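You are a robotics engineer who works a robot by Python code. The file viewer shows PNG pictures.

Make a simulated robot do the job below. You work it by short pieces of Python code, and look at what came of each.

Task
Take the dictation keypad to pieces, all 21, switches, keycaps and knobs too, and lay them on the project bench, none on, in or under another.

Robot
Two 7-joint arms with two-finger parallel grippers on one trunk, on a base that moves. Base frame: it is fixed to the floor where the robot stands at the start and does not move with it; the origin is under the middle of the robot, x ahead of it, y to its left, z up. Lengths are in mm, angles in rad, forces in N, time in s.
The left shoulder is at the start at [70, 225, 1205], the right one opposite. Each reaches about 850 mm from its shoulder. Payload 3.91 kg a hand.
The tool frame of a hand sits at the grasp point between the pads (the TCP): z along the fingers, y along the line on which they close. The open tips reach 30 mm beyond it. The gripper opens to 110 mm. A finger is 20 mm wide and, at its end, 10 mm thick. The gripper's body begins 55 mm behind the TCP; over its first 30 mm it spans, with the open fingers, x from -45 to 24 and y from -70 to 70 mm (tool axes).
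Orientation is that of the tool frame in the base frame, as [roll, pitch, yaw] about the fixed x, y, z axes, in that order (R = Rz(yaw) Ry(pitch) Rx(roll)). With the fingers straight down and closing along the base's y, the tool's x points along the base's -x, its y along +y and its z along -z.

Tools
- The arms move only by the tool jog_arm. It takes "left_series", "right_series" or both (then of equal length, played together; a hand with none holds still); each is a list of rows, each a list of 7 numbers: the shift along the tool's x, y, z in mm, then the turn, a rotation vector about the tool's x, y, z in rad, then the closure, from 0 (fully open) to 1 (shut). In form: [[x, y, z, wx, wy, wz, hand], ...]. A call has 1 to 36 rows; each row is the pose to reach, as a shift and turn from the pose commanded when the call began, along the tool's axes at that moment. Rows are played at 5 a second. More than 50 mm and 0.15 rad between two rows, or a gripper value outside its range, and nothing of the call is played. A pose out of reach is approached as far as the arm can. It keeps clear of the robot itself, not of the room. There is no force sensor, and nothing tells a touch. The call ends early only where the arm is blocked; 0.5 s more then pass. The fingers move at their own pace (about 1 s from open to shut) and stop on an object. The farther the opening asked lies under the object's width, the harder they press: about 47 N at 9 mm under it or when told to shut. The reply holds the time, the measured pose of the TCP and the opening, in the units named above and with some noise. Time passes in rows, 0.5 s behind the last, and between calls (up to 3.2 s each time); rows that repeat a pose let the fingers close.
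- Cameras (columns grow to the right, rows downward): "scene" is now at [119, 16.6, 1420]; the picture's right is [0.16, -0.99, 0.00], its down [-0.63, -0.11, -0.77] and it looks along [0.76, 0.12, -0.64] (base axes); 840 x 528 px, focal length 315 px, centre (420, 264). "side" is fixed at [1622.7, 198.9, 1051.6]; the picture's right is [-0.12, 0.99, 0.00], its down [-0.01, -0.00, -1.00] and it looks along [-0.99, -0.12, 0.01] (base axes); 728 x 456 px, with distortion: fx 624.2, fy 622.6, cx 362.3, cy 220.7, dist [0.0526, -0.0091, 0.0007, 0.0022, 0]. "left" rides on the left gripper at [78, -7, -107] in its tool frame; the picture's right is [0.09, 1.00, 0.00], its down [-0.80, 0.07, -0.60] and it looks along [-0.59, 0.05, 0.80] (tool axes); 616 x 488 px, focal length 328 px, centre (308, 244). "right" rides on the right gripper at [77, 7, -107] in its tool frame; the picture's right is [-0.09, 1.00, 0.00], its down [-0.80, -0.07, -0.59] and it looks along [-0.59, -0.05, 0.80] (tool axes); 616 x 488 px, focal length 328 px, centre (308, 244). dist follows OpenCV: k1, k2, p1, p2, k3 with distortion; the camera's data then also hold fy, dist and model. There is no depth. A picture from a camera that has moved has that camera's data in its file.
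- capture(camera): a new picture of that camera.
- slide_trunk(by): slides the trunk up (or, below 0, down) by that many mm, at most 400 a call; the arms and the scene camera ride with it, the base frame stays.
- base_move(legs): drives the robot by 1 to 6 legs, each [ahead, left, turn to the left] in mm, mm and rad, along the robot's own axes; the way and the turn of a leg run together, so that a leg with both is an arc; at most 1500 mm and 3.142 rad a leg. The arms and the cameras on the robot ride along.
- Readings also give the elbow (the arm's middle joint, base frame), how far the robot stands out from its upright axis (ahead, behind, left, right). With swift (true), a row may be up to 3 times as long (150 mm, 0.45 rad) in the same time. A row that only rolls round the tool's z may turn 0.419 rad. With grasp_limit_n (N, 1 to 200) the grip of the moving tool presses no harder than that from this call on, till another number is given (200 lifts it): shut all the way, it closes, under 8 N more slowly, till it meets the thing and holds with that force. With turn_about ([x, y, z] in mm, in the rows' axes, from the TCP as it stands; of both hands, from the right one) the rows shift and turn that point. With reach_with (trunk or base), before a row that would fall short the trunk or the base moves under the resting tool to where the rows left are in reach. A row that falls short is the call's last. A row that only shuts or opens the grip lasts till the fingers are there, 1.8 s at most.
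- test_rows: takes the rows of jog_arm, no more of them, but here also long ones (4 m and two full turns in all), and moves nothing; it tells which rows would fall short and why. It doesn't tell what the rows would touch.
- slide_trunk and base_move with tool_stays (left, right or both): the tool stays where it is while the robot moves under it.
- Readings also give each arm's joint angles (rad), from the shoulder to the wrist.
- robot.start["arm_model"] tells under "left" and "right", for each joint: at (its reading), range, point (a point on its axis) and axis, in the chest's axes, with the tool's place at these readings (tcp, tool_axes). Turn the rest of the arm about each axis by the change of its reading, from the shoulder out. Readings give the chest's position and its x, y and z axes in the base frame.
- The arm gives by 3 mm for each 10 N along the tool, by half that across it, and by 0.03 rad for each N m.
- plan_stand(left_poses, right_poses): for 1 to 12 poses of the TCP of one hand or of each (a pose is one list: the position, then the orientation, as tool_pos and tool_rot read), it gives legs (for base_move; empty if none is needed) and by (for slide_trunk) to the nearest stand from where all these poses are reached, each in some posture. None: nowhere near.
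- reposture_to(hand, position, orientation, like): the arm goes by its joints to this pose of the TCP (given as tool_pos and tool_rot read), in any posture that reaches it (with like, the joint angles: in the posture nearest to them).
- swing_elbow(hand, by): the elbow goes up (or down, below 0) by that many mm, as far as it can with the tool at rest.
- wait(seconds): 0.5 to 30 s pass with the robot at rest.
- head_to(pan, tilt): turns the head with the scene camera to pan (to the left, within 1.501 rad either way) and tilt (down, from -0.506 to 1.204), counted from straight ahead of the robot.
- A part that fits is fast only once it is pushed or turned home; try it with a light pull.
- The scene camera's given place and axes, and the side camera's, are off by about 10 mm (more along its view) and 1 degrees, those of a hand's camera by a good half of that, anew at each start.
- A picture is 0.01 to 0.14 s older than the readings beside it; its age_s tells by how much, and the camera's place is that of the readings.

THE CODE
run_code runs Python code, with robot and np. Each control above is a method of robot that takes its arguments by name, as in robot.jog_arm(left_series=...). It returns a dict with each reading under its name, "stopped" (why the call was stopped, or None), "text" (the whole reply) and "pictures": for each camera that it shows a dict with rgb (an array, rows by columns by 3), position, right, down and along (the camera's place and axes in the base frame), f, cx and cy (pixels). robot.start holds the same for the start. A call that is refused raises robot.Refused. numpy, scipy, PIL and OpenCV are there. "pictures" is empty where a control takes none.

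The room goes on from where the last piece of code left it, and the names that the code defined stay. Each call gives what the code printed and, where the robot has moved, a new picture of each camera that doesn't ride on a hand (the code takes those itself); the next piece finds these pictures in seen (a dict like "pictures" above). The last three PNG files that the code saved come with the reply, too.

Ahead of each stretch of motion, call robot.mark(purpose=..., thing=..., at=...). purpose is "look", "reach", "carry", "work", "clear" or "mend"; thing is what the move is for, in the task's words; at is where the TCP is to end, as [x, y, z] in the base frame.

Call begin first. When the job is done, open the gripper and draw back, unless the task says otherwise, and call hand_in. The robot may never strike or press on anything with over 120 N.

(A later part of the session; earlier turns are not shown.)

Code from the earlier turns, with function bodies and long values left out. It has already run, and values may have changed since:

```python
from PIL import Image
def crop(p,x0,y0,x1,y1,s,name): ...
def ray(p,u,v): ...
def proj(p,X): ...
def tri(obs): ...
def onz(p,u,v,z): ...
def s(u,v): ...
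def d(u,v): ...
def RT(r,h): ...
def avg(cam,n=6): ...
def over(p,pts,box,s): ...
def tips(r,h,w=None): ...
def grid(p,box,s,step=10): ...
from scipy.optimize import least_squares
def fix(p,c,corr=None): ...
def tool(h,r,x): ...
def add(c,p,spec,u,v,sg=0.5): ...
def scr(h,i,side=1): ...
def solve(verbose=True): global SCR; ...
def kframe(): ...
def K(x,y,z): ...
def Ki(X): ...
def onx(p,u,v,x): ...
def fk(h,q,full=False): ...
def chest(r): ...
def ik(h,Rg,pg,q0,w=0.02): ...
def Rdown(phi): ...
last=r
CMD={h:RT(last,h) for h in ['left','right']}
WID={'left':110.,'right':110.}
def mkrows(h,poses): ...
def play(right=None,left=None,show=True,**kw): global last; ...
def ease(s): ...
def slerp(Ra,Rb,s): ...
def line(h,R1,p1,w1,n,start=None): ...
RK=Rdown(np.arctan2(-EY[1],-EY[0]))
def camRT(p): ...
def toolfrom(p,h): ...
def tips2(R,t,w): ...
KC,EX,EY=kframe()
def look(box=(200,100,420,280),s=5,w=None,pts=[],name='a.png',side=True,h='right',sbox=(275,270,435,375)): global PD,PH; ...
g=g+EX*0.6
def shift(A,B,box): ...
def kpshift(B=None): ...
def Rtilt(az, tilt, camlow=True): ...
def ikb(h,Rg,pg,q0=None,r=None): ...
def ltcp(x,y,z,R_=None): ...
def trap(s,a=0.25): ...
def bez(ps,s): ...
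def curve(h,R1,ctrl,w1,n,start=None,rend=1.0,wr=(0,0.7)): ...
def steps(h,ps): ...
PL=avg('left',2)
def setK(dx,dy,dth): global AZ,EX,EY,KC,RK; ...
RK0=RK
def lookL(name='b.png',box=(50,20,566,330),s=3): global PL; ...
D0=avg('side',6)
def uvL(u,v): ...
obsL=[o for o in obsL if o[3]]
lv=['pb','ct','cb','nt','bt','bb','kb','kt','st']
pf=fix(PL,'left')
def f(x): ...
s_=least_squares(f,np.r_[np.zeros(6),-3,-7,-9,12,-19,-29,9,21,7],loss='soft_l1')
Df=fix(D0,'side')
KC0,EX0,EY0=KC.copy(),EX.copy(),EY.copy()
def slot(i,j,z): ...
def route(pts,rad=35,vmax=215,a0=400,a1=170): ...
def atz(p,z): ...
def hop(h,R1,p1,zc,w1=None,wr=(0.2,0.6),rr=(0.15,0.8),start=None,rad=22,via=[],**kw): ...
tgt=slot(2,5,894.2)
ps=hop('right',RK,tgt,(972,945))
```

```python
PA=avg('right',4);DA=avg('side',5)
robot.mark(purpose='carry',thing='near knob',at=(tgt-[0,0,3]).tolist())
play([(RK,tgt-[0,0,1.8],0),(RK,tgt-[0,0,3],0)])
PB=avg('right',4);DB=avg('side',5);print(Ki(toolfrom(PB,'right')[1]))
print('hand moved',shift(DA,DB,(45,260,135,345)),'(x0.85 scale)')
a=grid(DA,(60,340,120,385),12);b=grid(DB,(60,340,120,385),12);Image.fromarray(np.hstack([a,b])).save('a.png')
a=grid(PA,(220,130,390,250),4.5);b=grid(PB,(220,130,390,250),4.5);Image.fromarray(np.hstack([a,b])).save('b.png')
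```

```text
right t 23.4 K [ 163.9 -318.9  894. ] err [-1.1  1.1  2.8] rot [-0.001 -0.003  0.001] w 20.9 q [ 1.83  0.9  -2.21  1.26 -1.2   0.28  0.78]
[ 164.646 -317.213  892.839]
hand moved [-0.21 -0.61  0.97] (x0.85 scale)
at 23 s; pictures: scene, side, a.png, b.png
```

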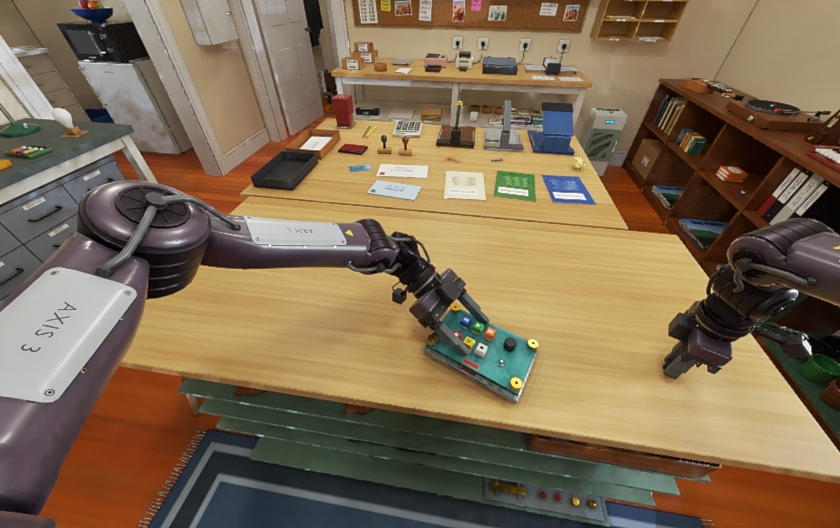

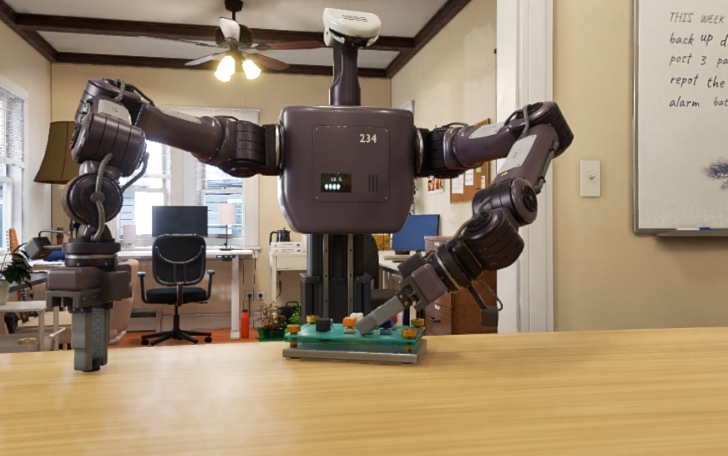

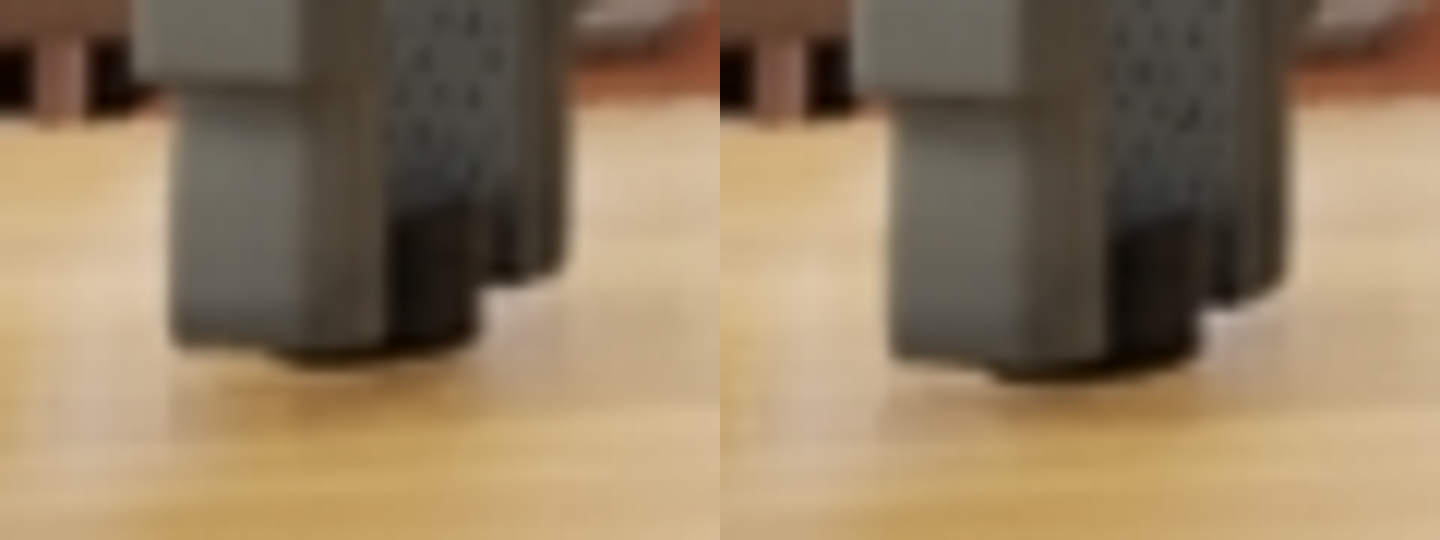

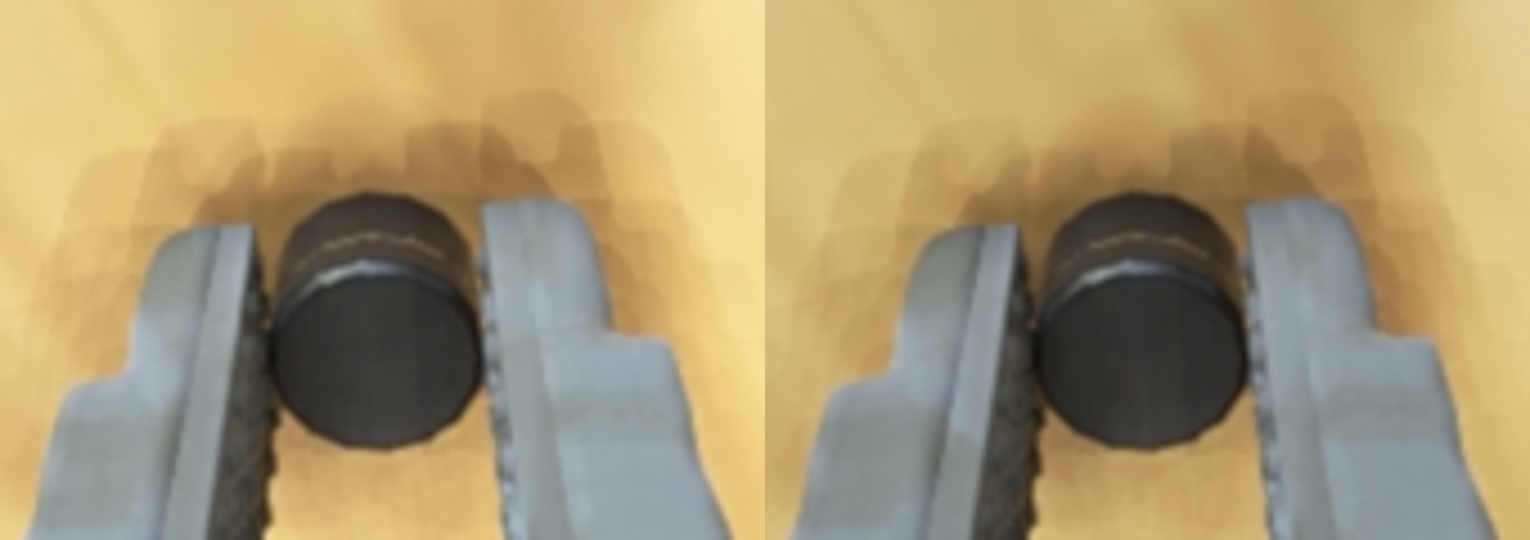

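```python
BIAS=np.array([-0.3,0,0.7])
def Kc(x,y,z):return K(x-BIAS[0],y-BIAS[1],z-BIAS[2])
def release(w,thing):
    R_,p_=CMD['right'];robot.mark(purpose='clear',thing=thing,at=p_.tolist());play([(R_,p_,w)],show=False)
def cross(zt,hw):
    R_,t_=toolfrom(avg('right',1),'right')
    return [t_+R_@np.array([x,y,zt]) for x,y in [(0,0),(hw,0),(-hw,0),(0,hw),(0,-hw)]]
def reach(thing,p,w,zc=(925,962),R_=None,**kw):
    robot.mark(purpose='reach',thing=thing,at=p.tolist());play(hop('right',RK if R_ is None else R_,p,zc,w1=w,**kw))
release(31,'near knob')
g=Kc(21,-46.5,928.3)
reach('far knob',g,31,zc=(930,968))
look(s=4,pts=cross(928.3-912.5,11));kpshift()
```

```text
right t 28.0 K [ 22.9 -45.8 929.6] err [1.6 0.7 2. ] rot [ 0.002 -0.003  0.   ] w 31.1 q [ 1.86  0.4  -2.05  1.55 -1.21  0.27  1.54]
cam pose K [ 24.  -45.4 929.9] err [2.7 1.1 2.3]
keypad shift (y,z) right end [-0.   -0.05  1.  ] left end [-0.04  0.01  1.  ]
at 28 s; pictures: scene, side, a.png
```

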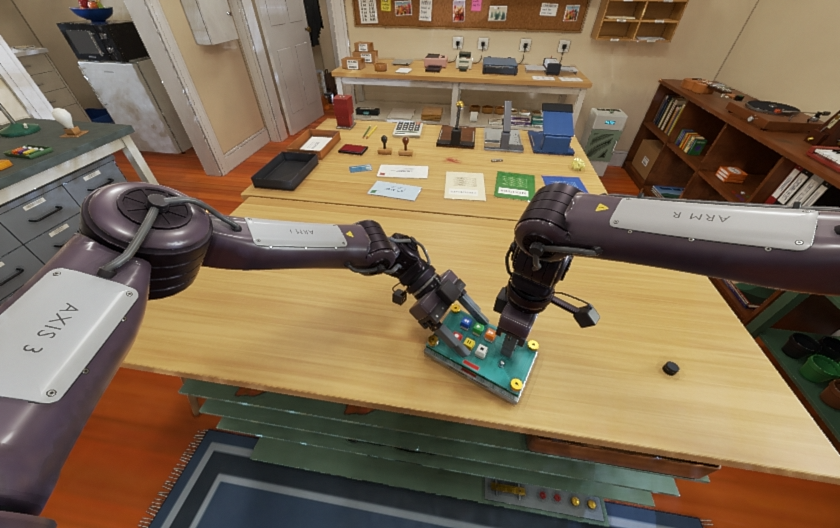

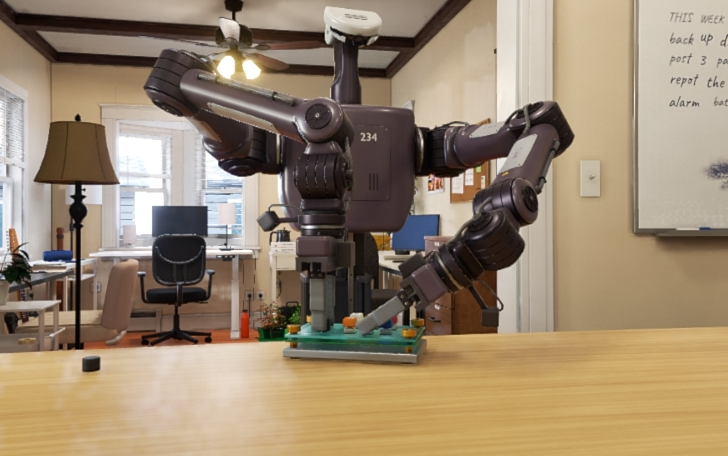

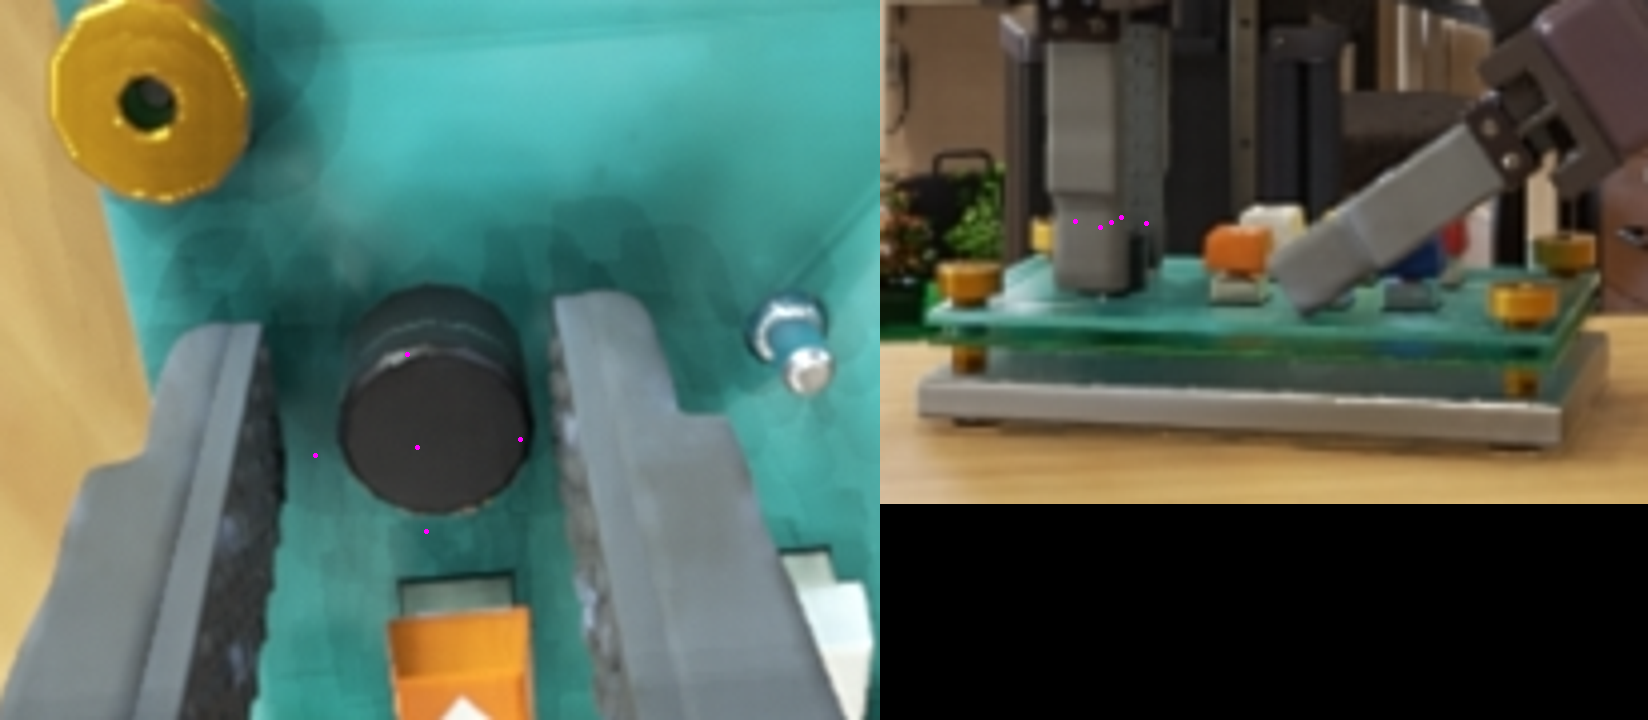

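```python
def pull(thing,dx=0,dy=0,dz=0,zs=(2.5,4.5,6.5,8.5,12),force=30):
    global g
    R_,p_=CMD['right'];w=WID['right'];g=p_+EX*dx+EY*dy+[0,0,dz]
    robot.mark(purpose='work',thing=thing,at=(g+[0,0,zs[-1]]).tolist())
    ps=([(R_,g,w)] if (dx or dy or dz) else [])+[(R_,g,0)]+[(R_,g+[0,0,z],0) for z in zs]
    play(ps,grasp_limit_n=force)
pull('far knob',dx=-1.8,dz=-0.6)
look(s=4,pts=cross(928.3-912.5,11));kpshift();lookL()
```

```text
right t 30.4 K [ 18.6 -45.2 941.1] err [-0.9  1.3  2.1] rot [ 0.002 -0.003  0.   ] w 20.9 q [ 1.88  0.41 -2.03  1.57 -1.23  0.27  1.55]
cam pose K [ 17.9 -45.1 940.4] err [-1.6  1.4  1.4]
keypad shift (y,z) right end [ 0.02 -0.03  1.  ] left end [-0.04  0.01  1.  ]
left contact pt [  1.5  18.6 894.8]
at 30 s; pictures: scene, side, a.png, b.png
```

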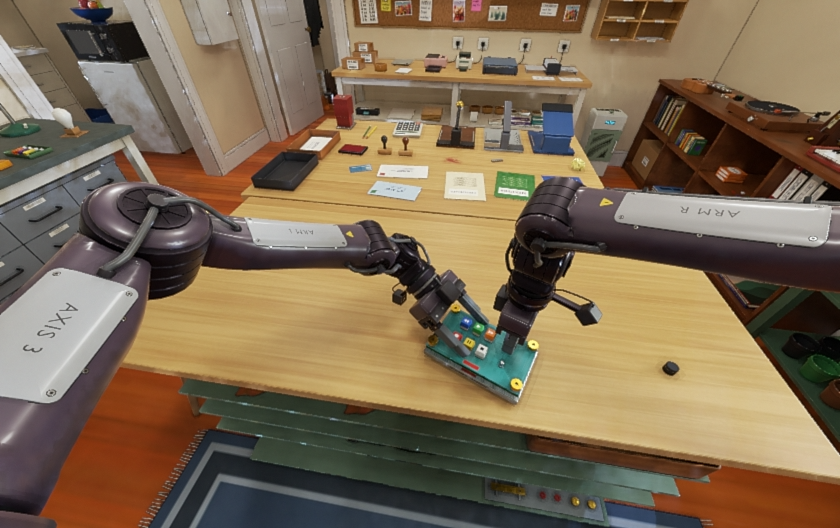

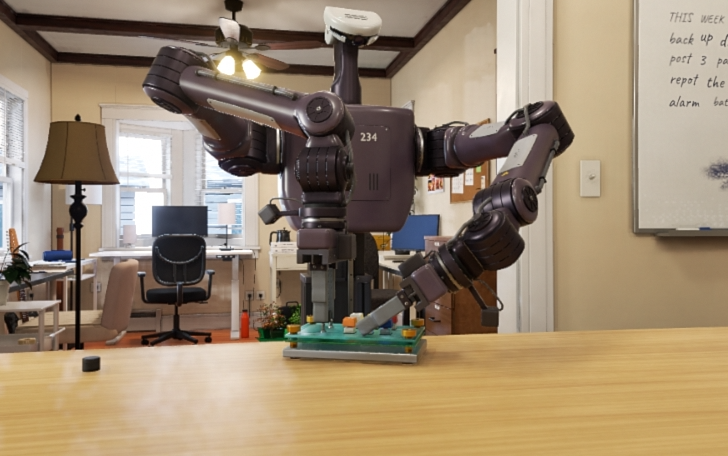

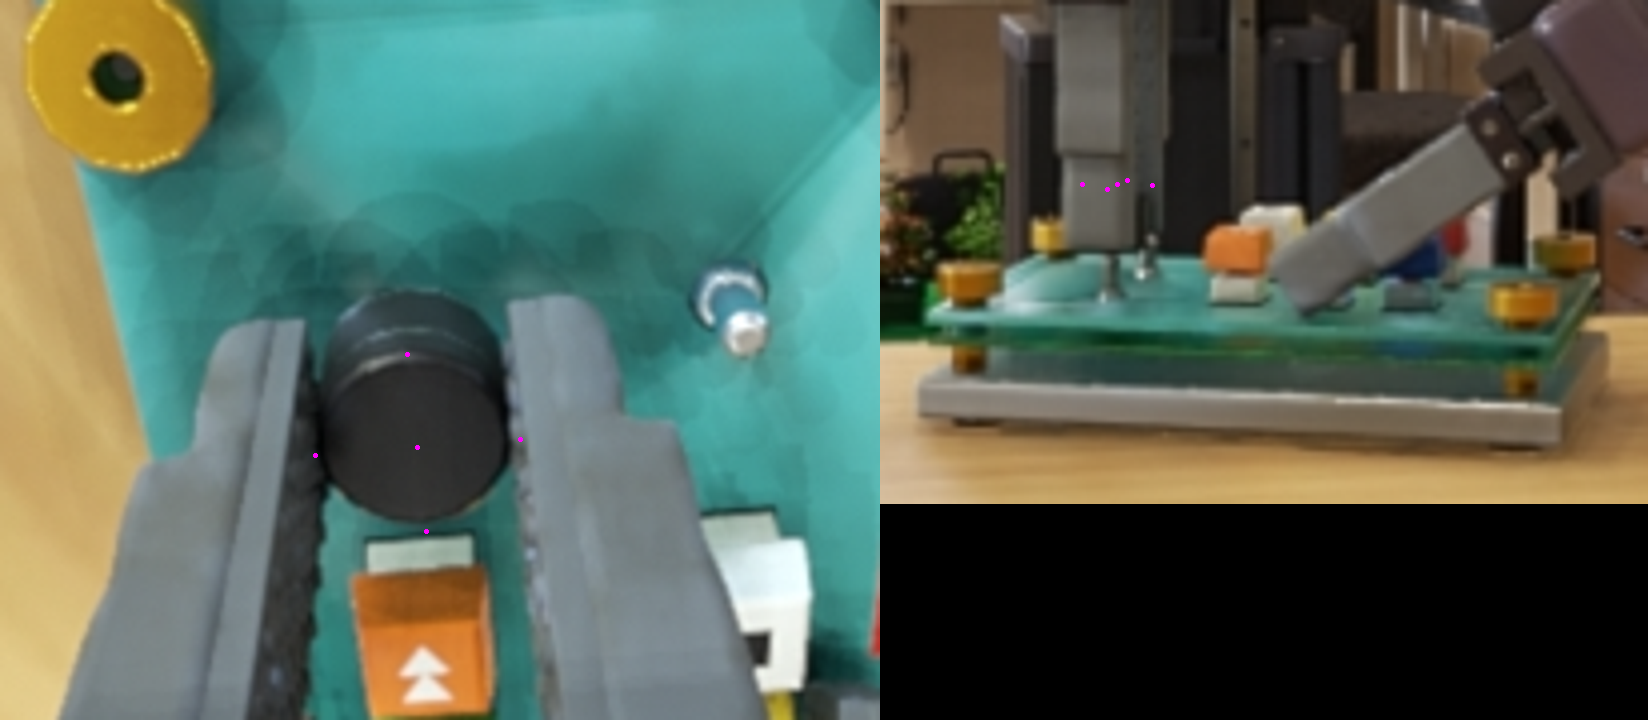

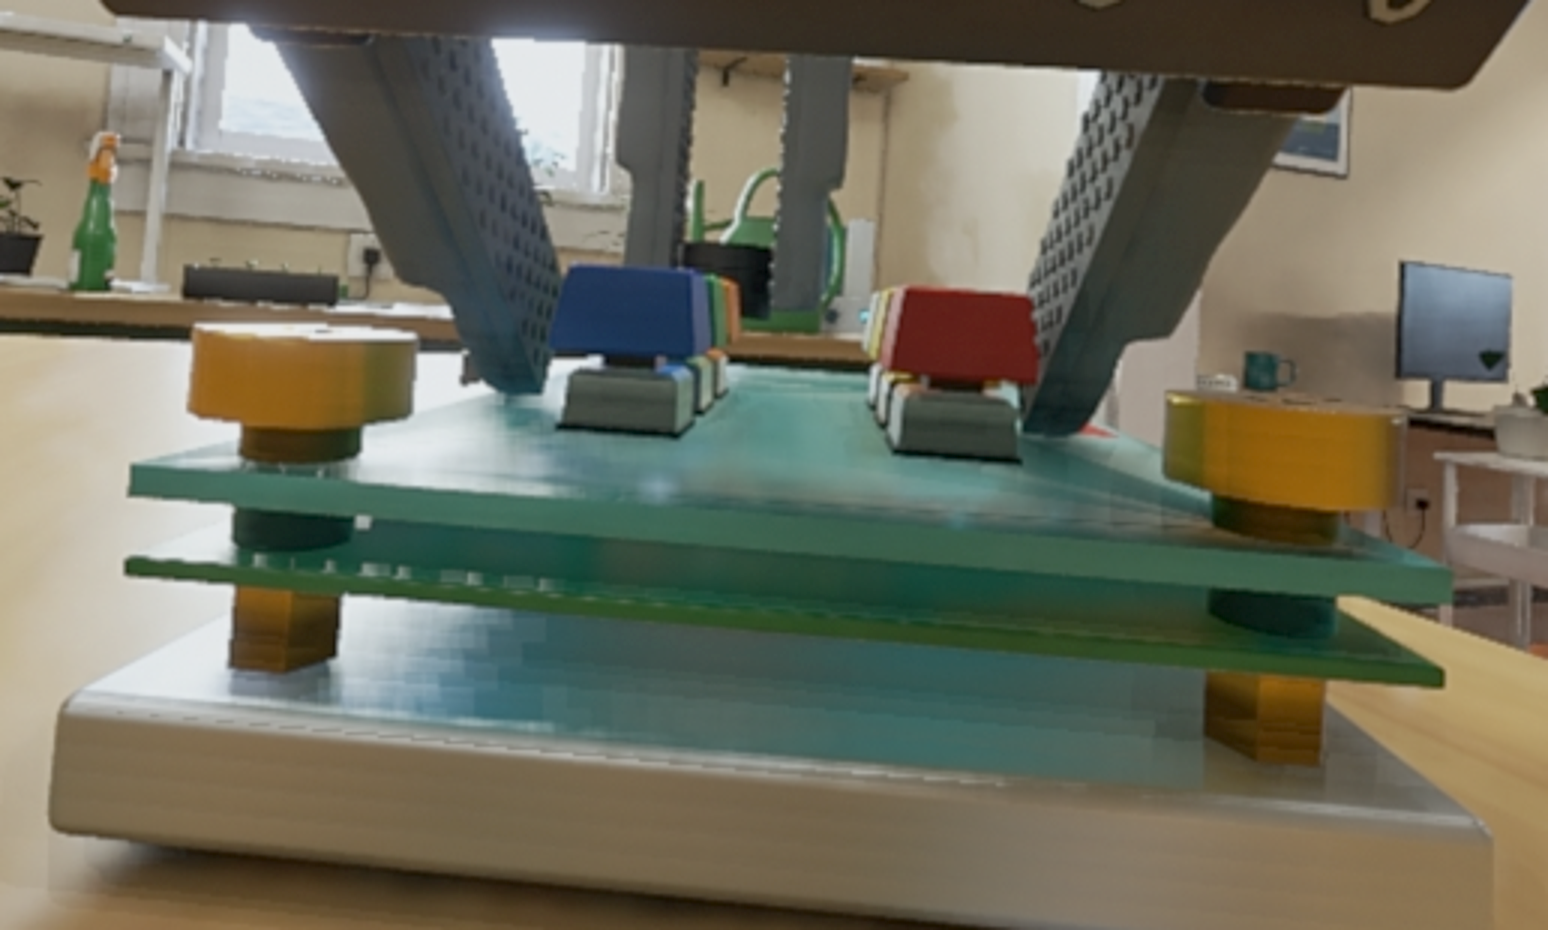

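```python
BIAS=np.array([-0.6,1.0,1.1])
def carry(thing,p,zc=(972,945),R_=None,**kw):
    robot.mark(purpose='carry',thing=thing,at=p.tolist());play(hop('right',RK if R_ is None else R_,p,zc,**kw))
carry('far knob',slot(2,4,892.0))
release(29,'far knob')
g=Kc(-21,-7.5,933.5)
ps=hop('right',RK,g,(930,972),a1=130)
print(robot.test_rows(right_series=mkrows('right',ps))['text'])
```

```text
right t 34.0 K [ 147.2 -282.   893.8] err [-1.8  2.   1.8] rot [ 0.002 -0.001  0.   ] w 20.9 q [ 1.82  0.87 -2.18  1.34 -1.19  0.25  0.88]
every row is in reach
at 35 s; pictures: scene, side
```

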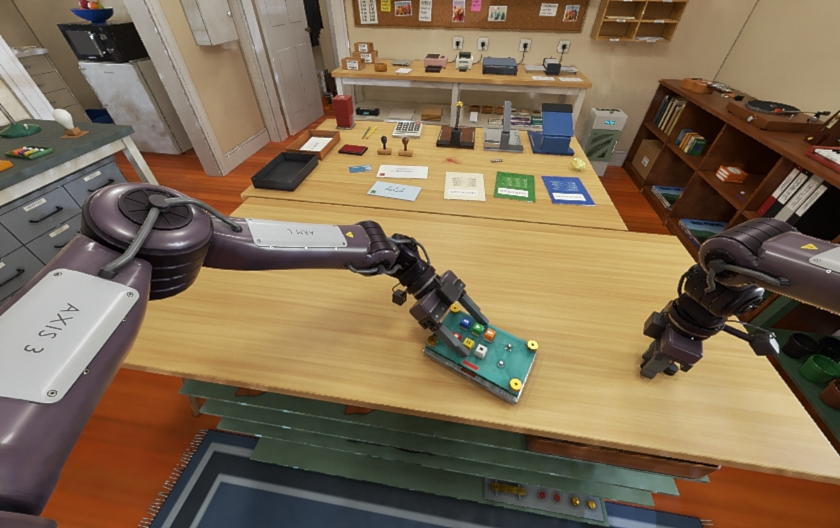

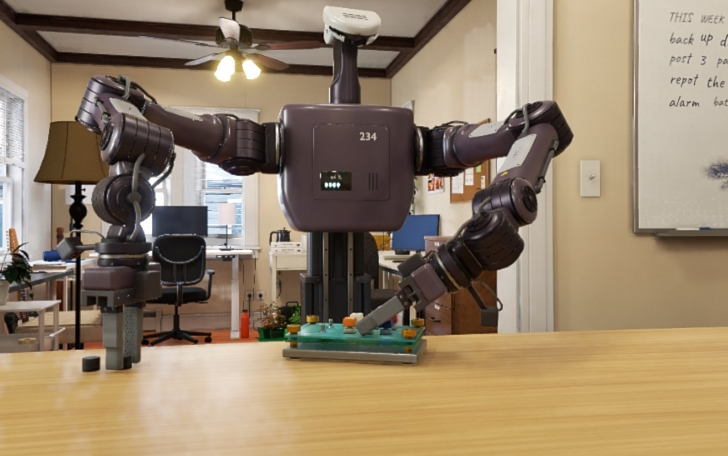

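```python
robot.mark(purpose='reach',thing='white keycap',at=g.tolist());play(ps)
look(s=4,pts=cross(933.5-914.5,7));kpshift();lookL();print(last['chest position'],last['left_joint angles'])
```

```text
right t 38.9 K [-20.7  -9.  934.2] err [-0.3 -0.5  1.8] rot [ 0.002 -0.001  0.   ] w 29.1 q [ 1.86  0.31 -2.    1.59 -1.22  0.27  1.68]
cam pose K [-19.2  -8.  933.5] err [1.2 0.5 1.1]
keypad shift (y,z) right end [ 0.01 -0.01  1.  ] left end [-0.02  0.02  1.  ]
left contact pt [  1.6  18.8 894.8]
[206.1, -17.7, 1210.6] [1.637, 0.332, -2.211, 1.194, -0.159, 1.014, 1.061]
at 39 s; pictures: scene, side, a.png, b.png
```

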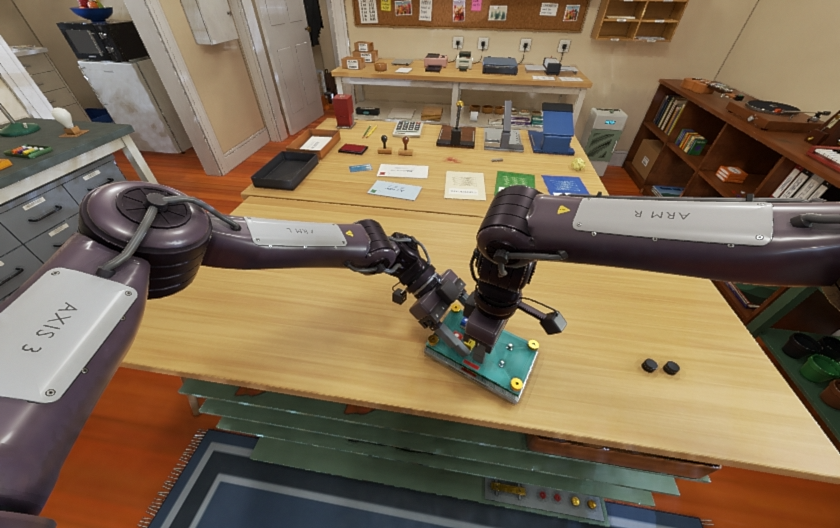

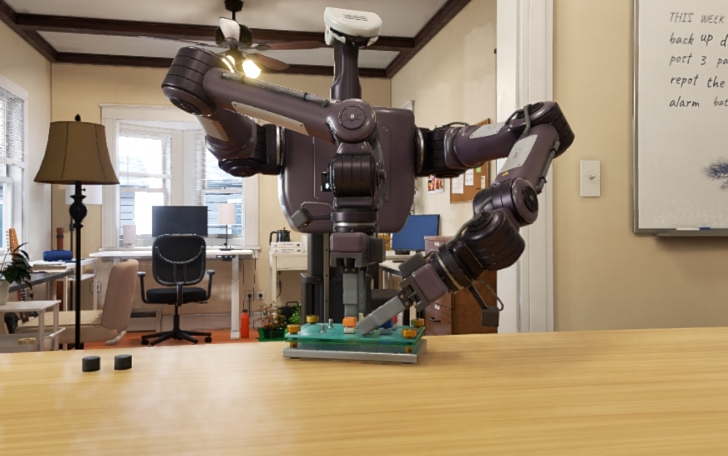

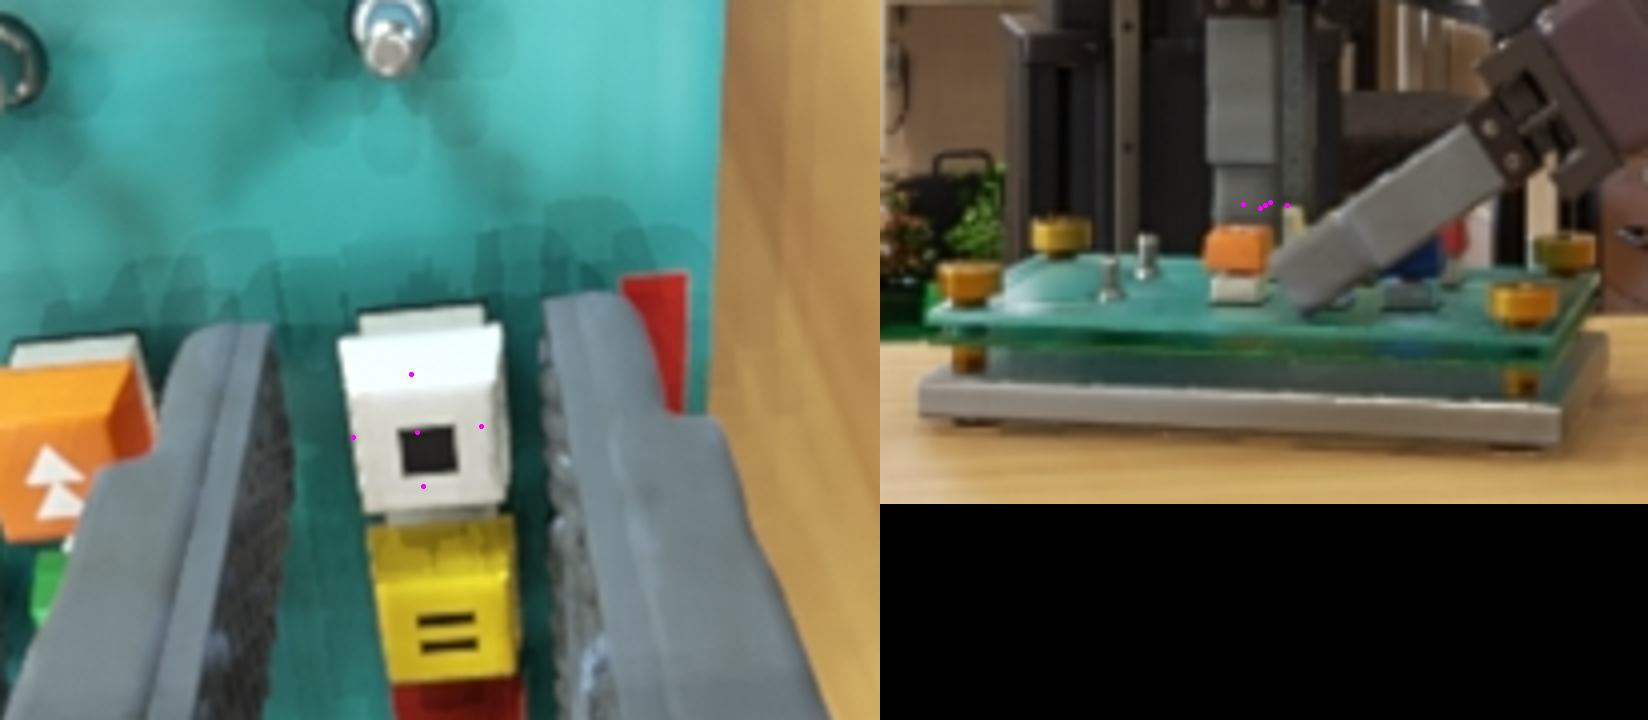

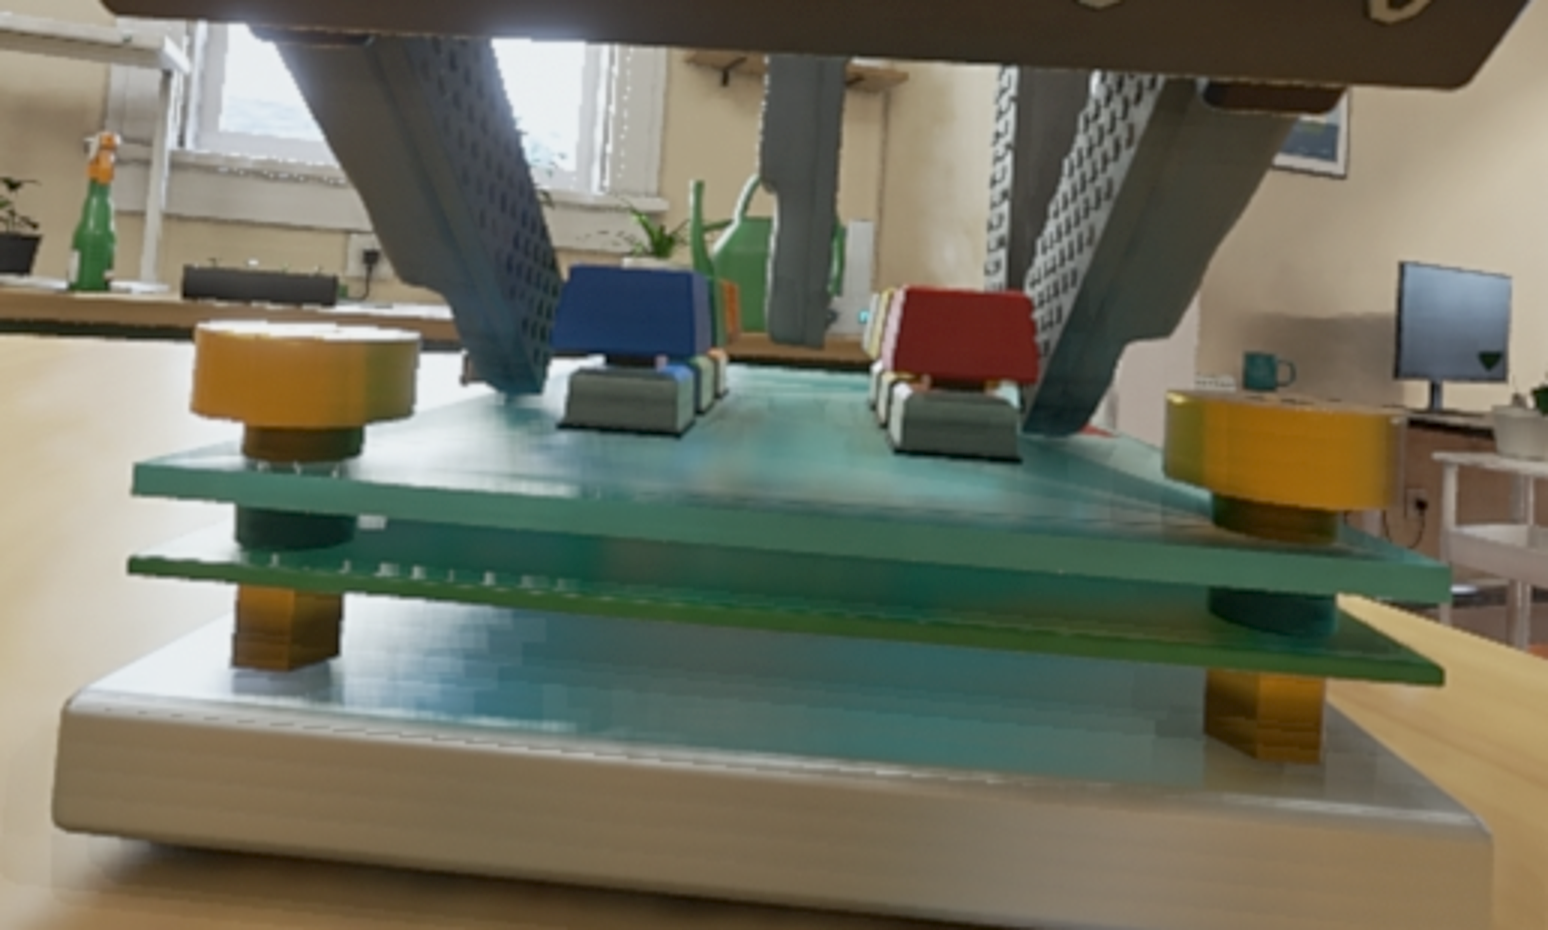

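```python
pull('white keycap',zs=(2.5,4.5,6.5,9,13))
look(s=4,pts=cross(933.5-914.5,7));kpshift();lookL()
```

```text
right t 41.3 K [-21.1  -8.6 945.9] err [-0.7 -0.1  0.5] rot [0.002 0.    0.001] w 16.8 q [ 1.9   0.3  -2.01  1.6  -1.22  0.3   1.69]
cam pose K [-18.9  -7.5 945.8] err [1.5 1.  0.4]
keypad shift (y,z) right end [ 0.   -0.01  1.  ] left end [-0.02  0.01  1.  ]
left contact pt [  1.7  18.7 894.8]
at 41 s; pictures: scene, side, a.png, b.png
```

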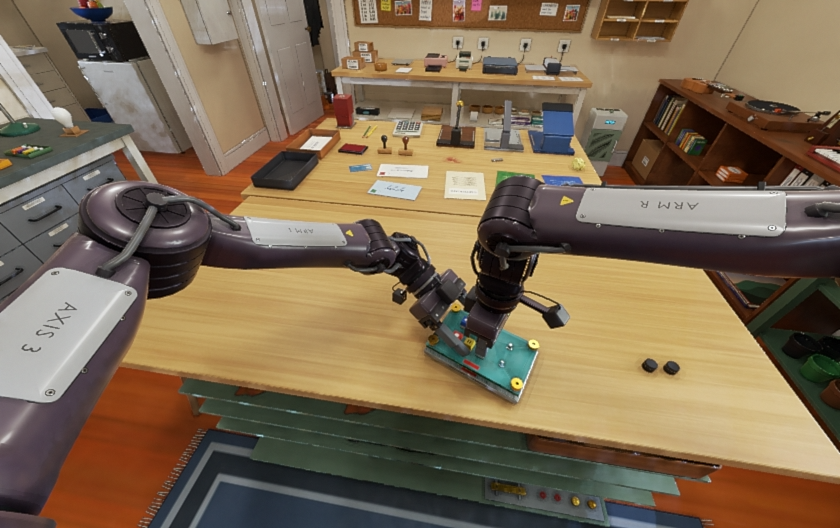

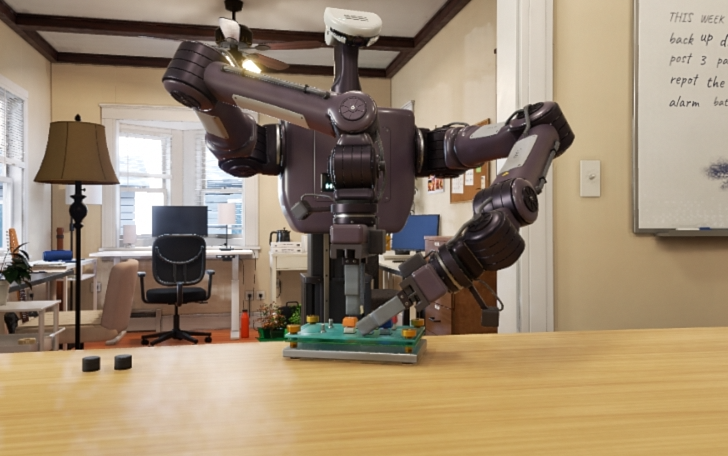

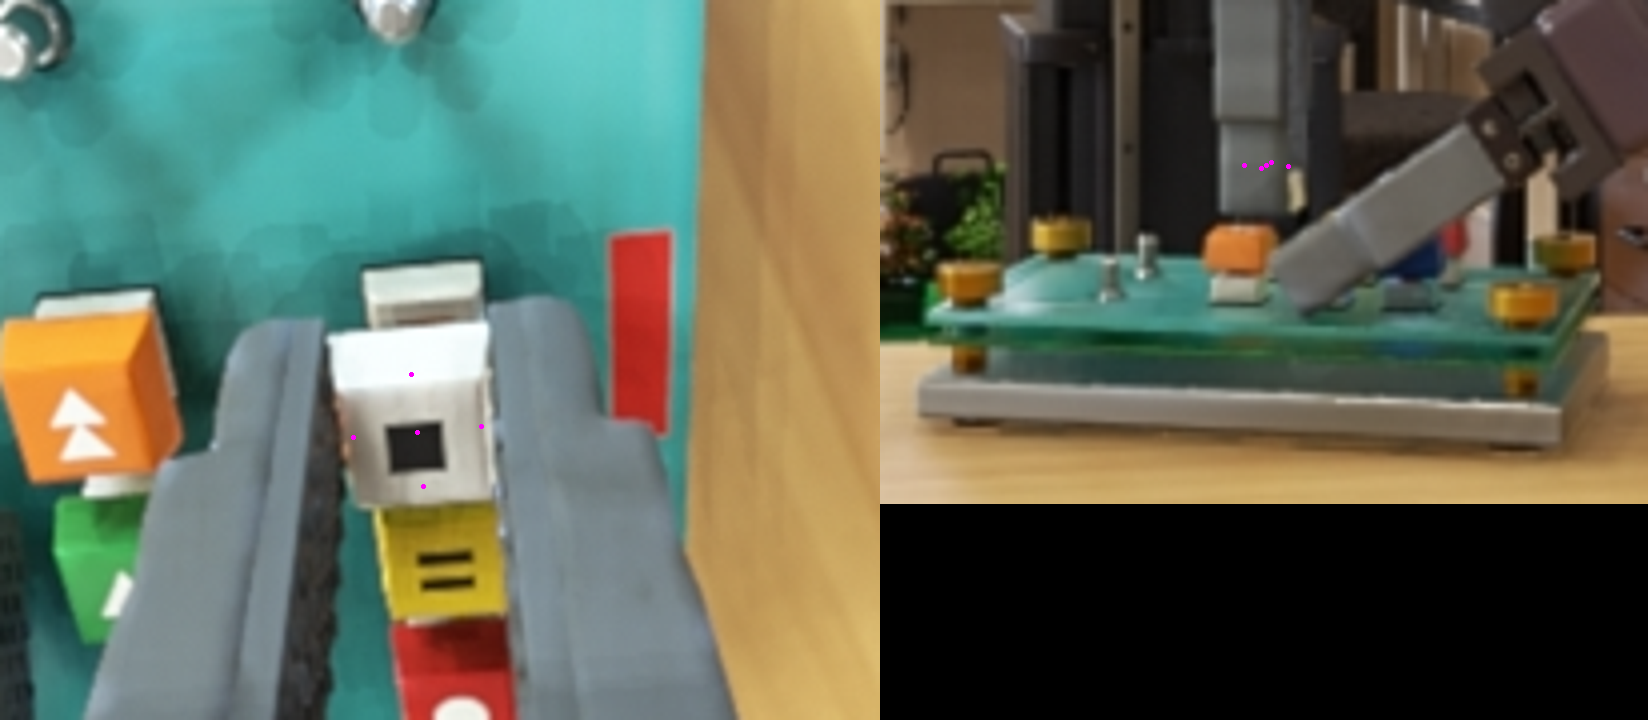

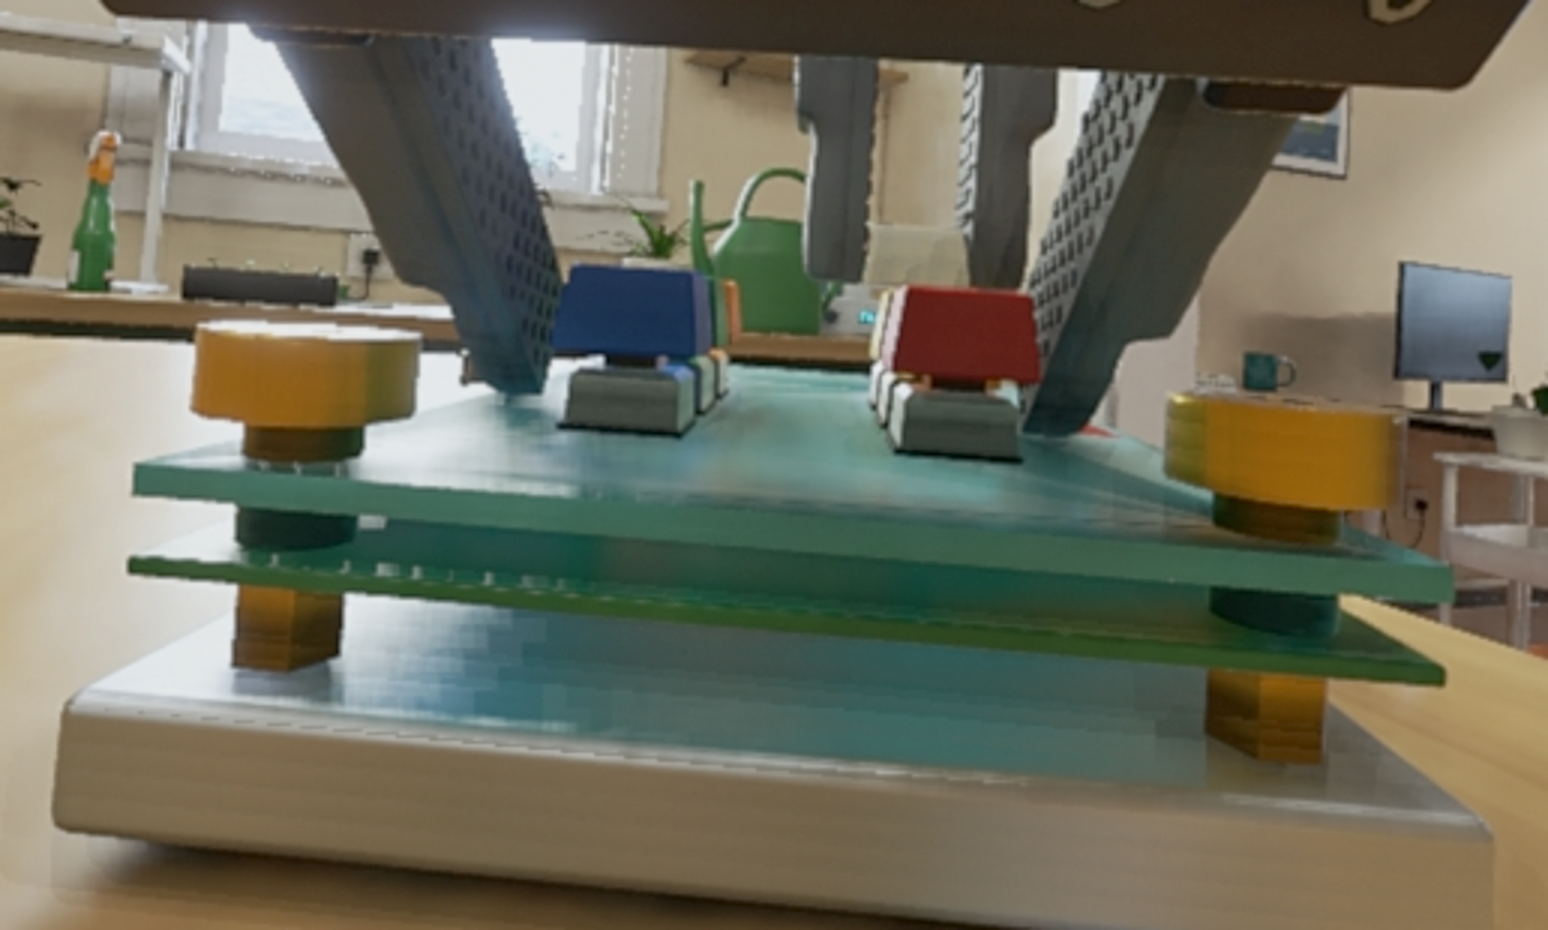

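```python
BIAS=np.array([0.3,0.6,1.1])
carry('white keycap',slot(0,5,890.3),zc=(968,940))
look(s=4,name='c.png',sbox=(80,290,240,395))
release(28,'white keycap')
g=Kc(21,-7.3,933.3)
reach('orange keycap',g,28,zc=(925,970),a1=130)
look(s=4,pts=cross(933.5-914.5,7));kpshift();lookL()
```

```text
right t 45.1 K [  65.1 -320.1  890.7] err [ 0.1 -0.1  0.4] rot [0.001 0.003 0.001] w 16.8 q [ 1.99  1.14 -2.29  1.75 -1.21  0.11  0.98]
cam pose K [  64.8 -320.5  890. ] err [-0.2 -0.5 -0.3]
right t 49.9 K [ 20.5  -9.2 932.9] err [-0.2 -1.3  0.7] rot [ 0.003 -0.002  0.001] w 27.9 q [ 1.86  0.29 -2.05  1.44 -1.21  0.31  1.56]
cam pose K [ 20.2  -9.7 932.2] err [-0.5 -1.8 -0. ]
keypad shift (y,z) right end [ 0.03 -0.04  1.  ] left end [-0.    0.04  1.  ]
left contact pt [  1.7  18.8 894.8]
at 50 s; pictures: scene, side, c.png, a.png, b.png
```

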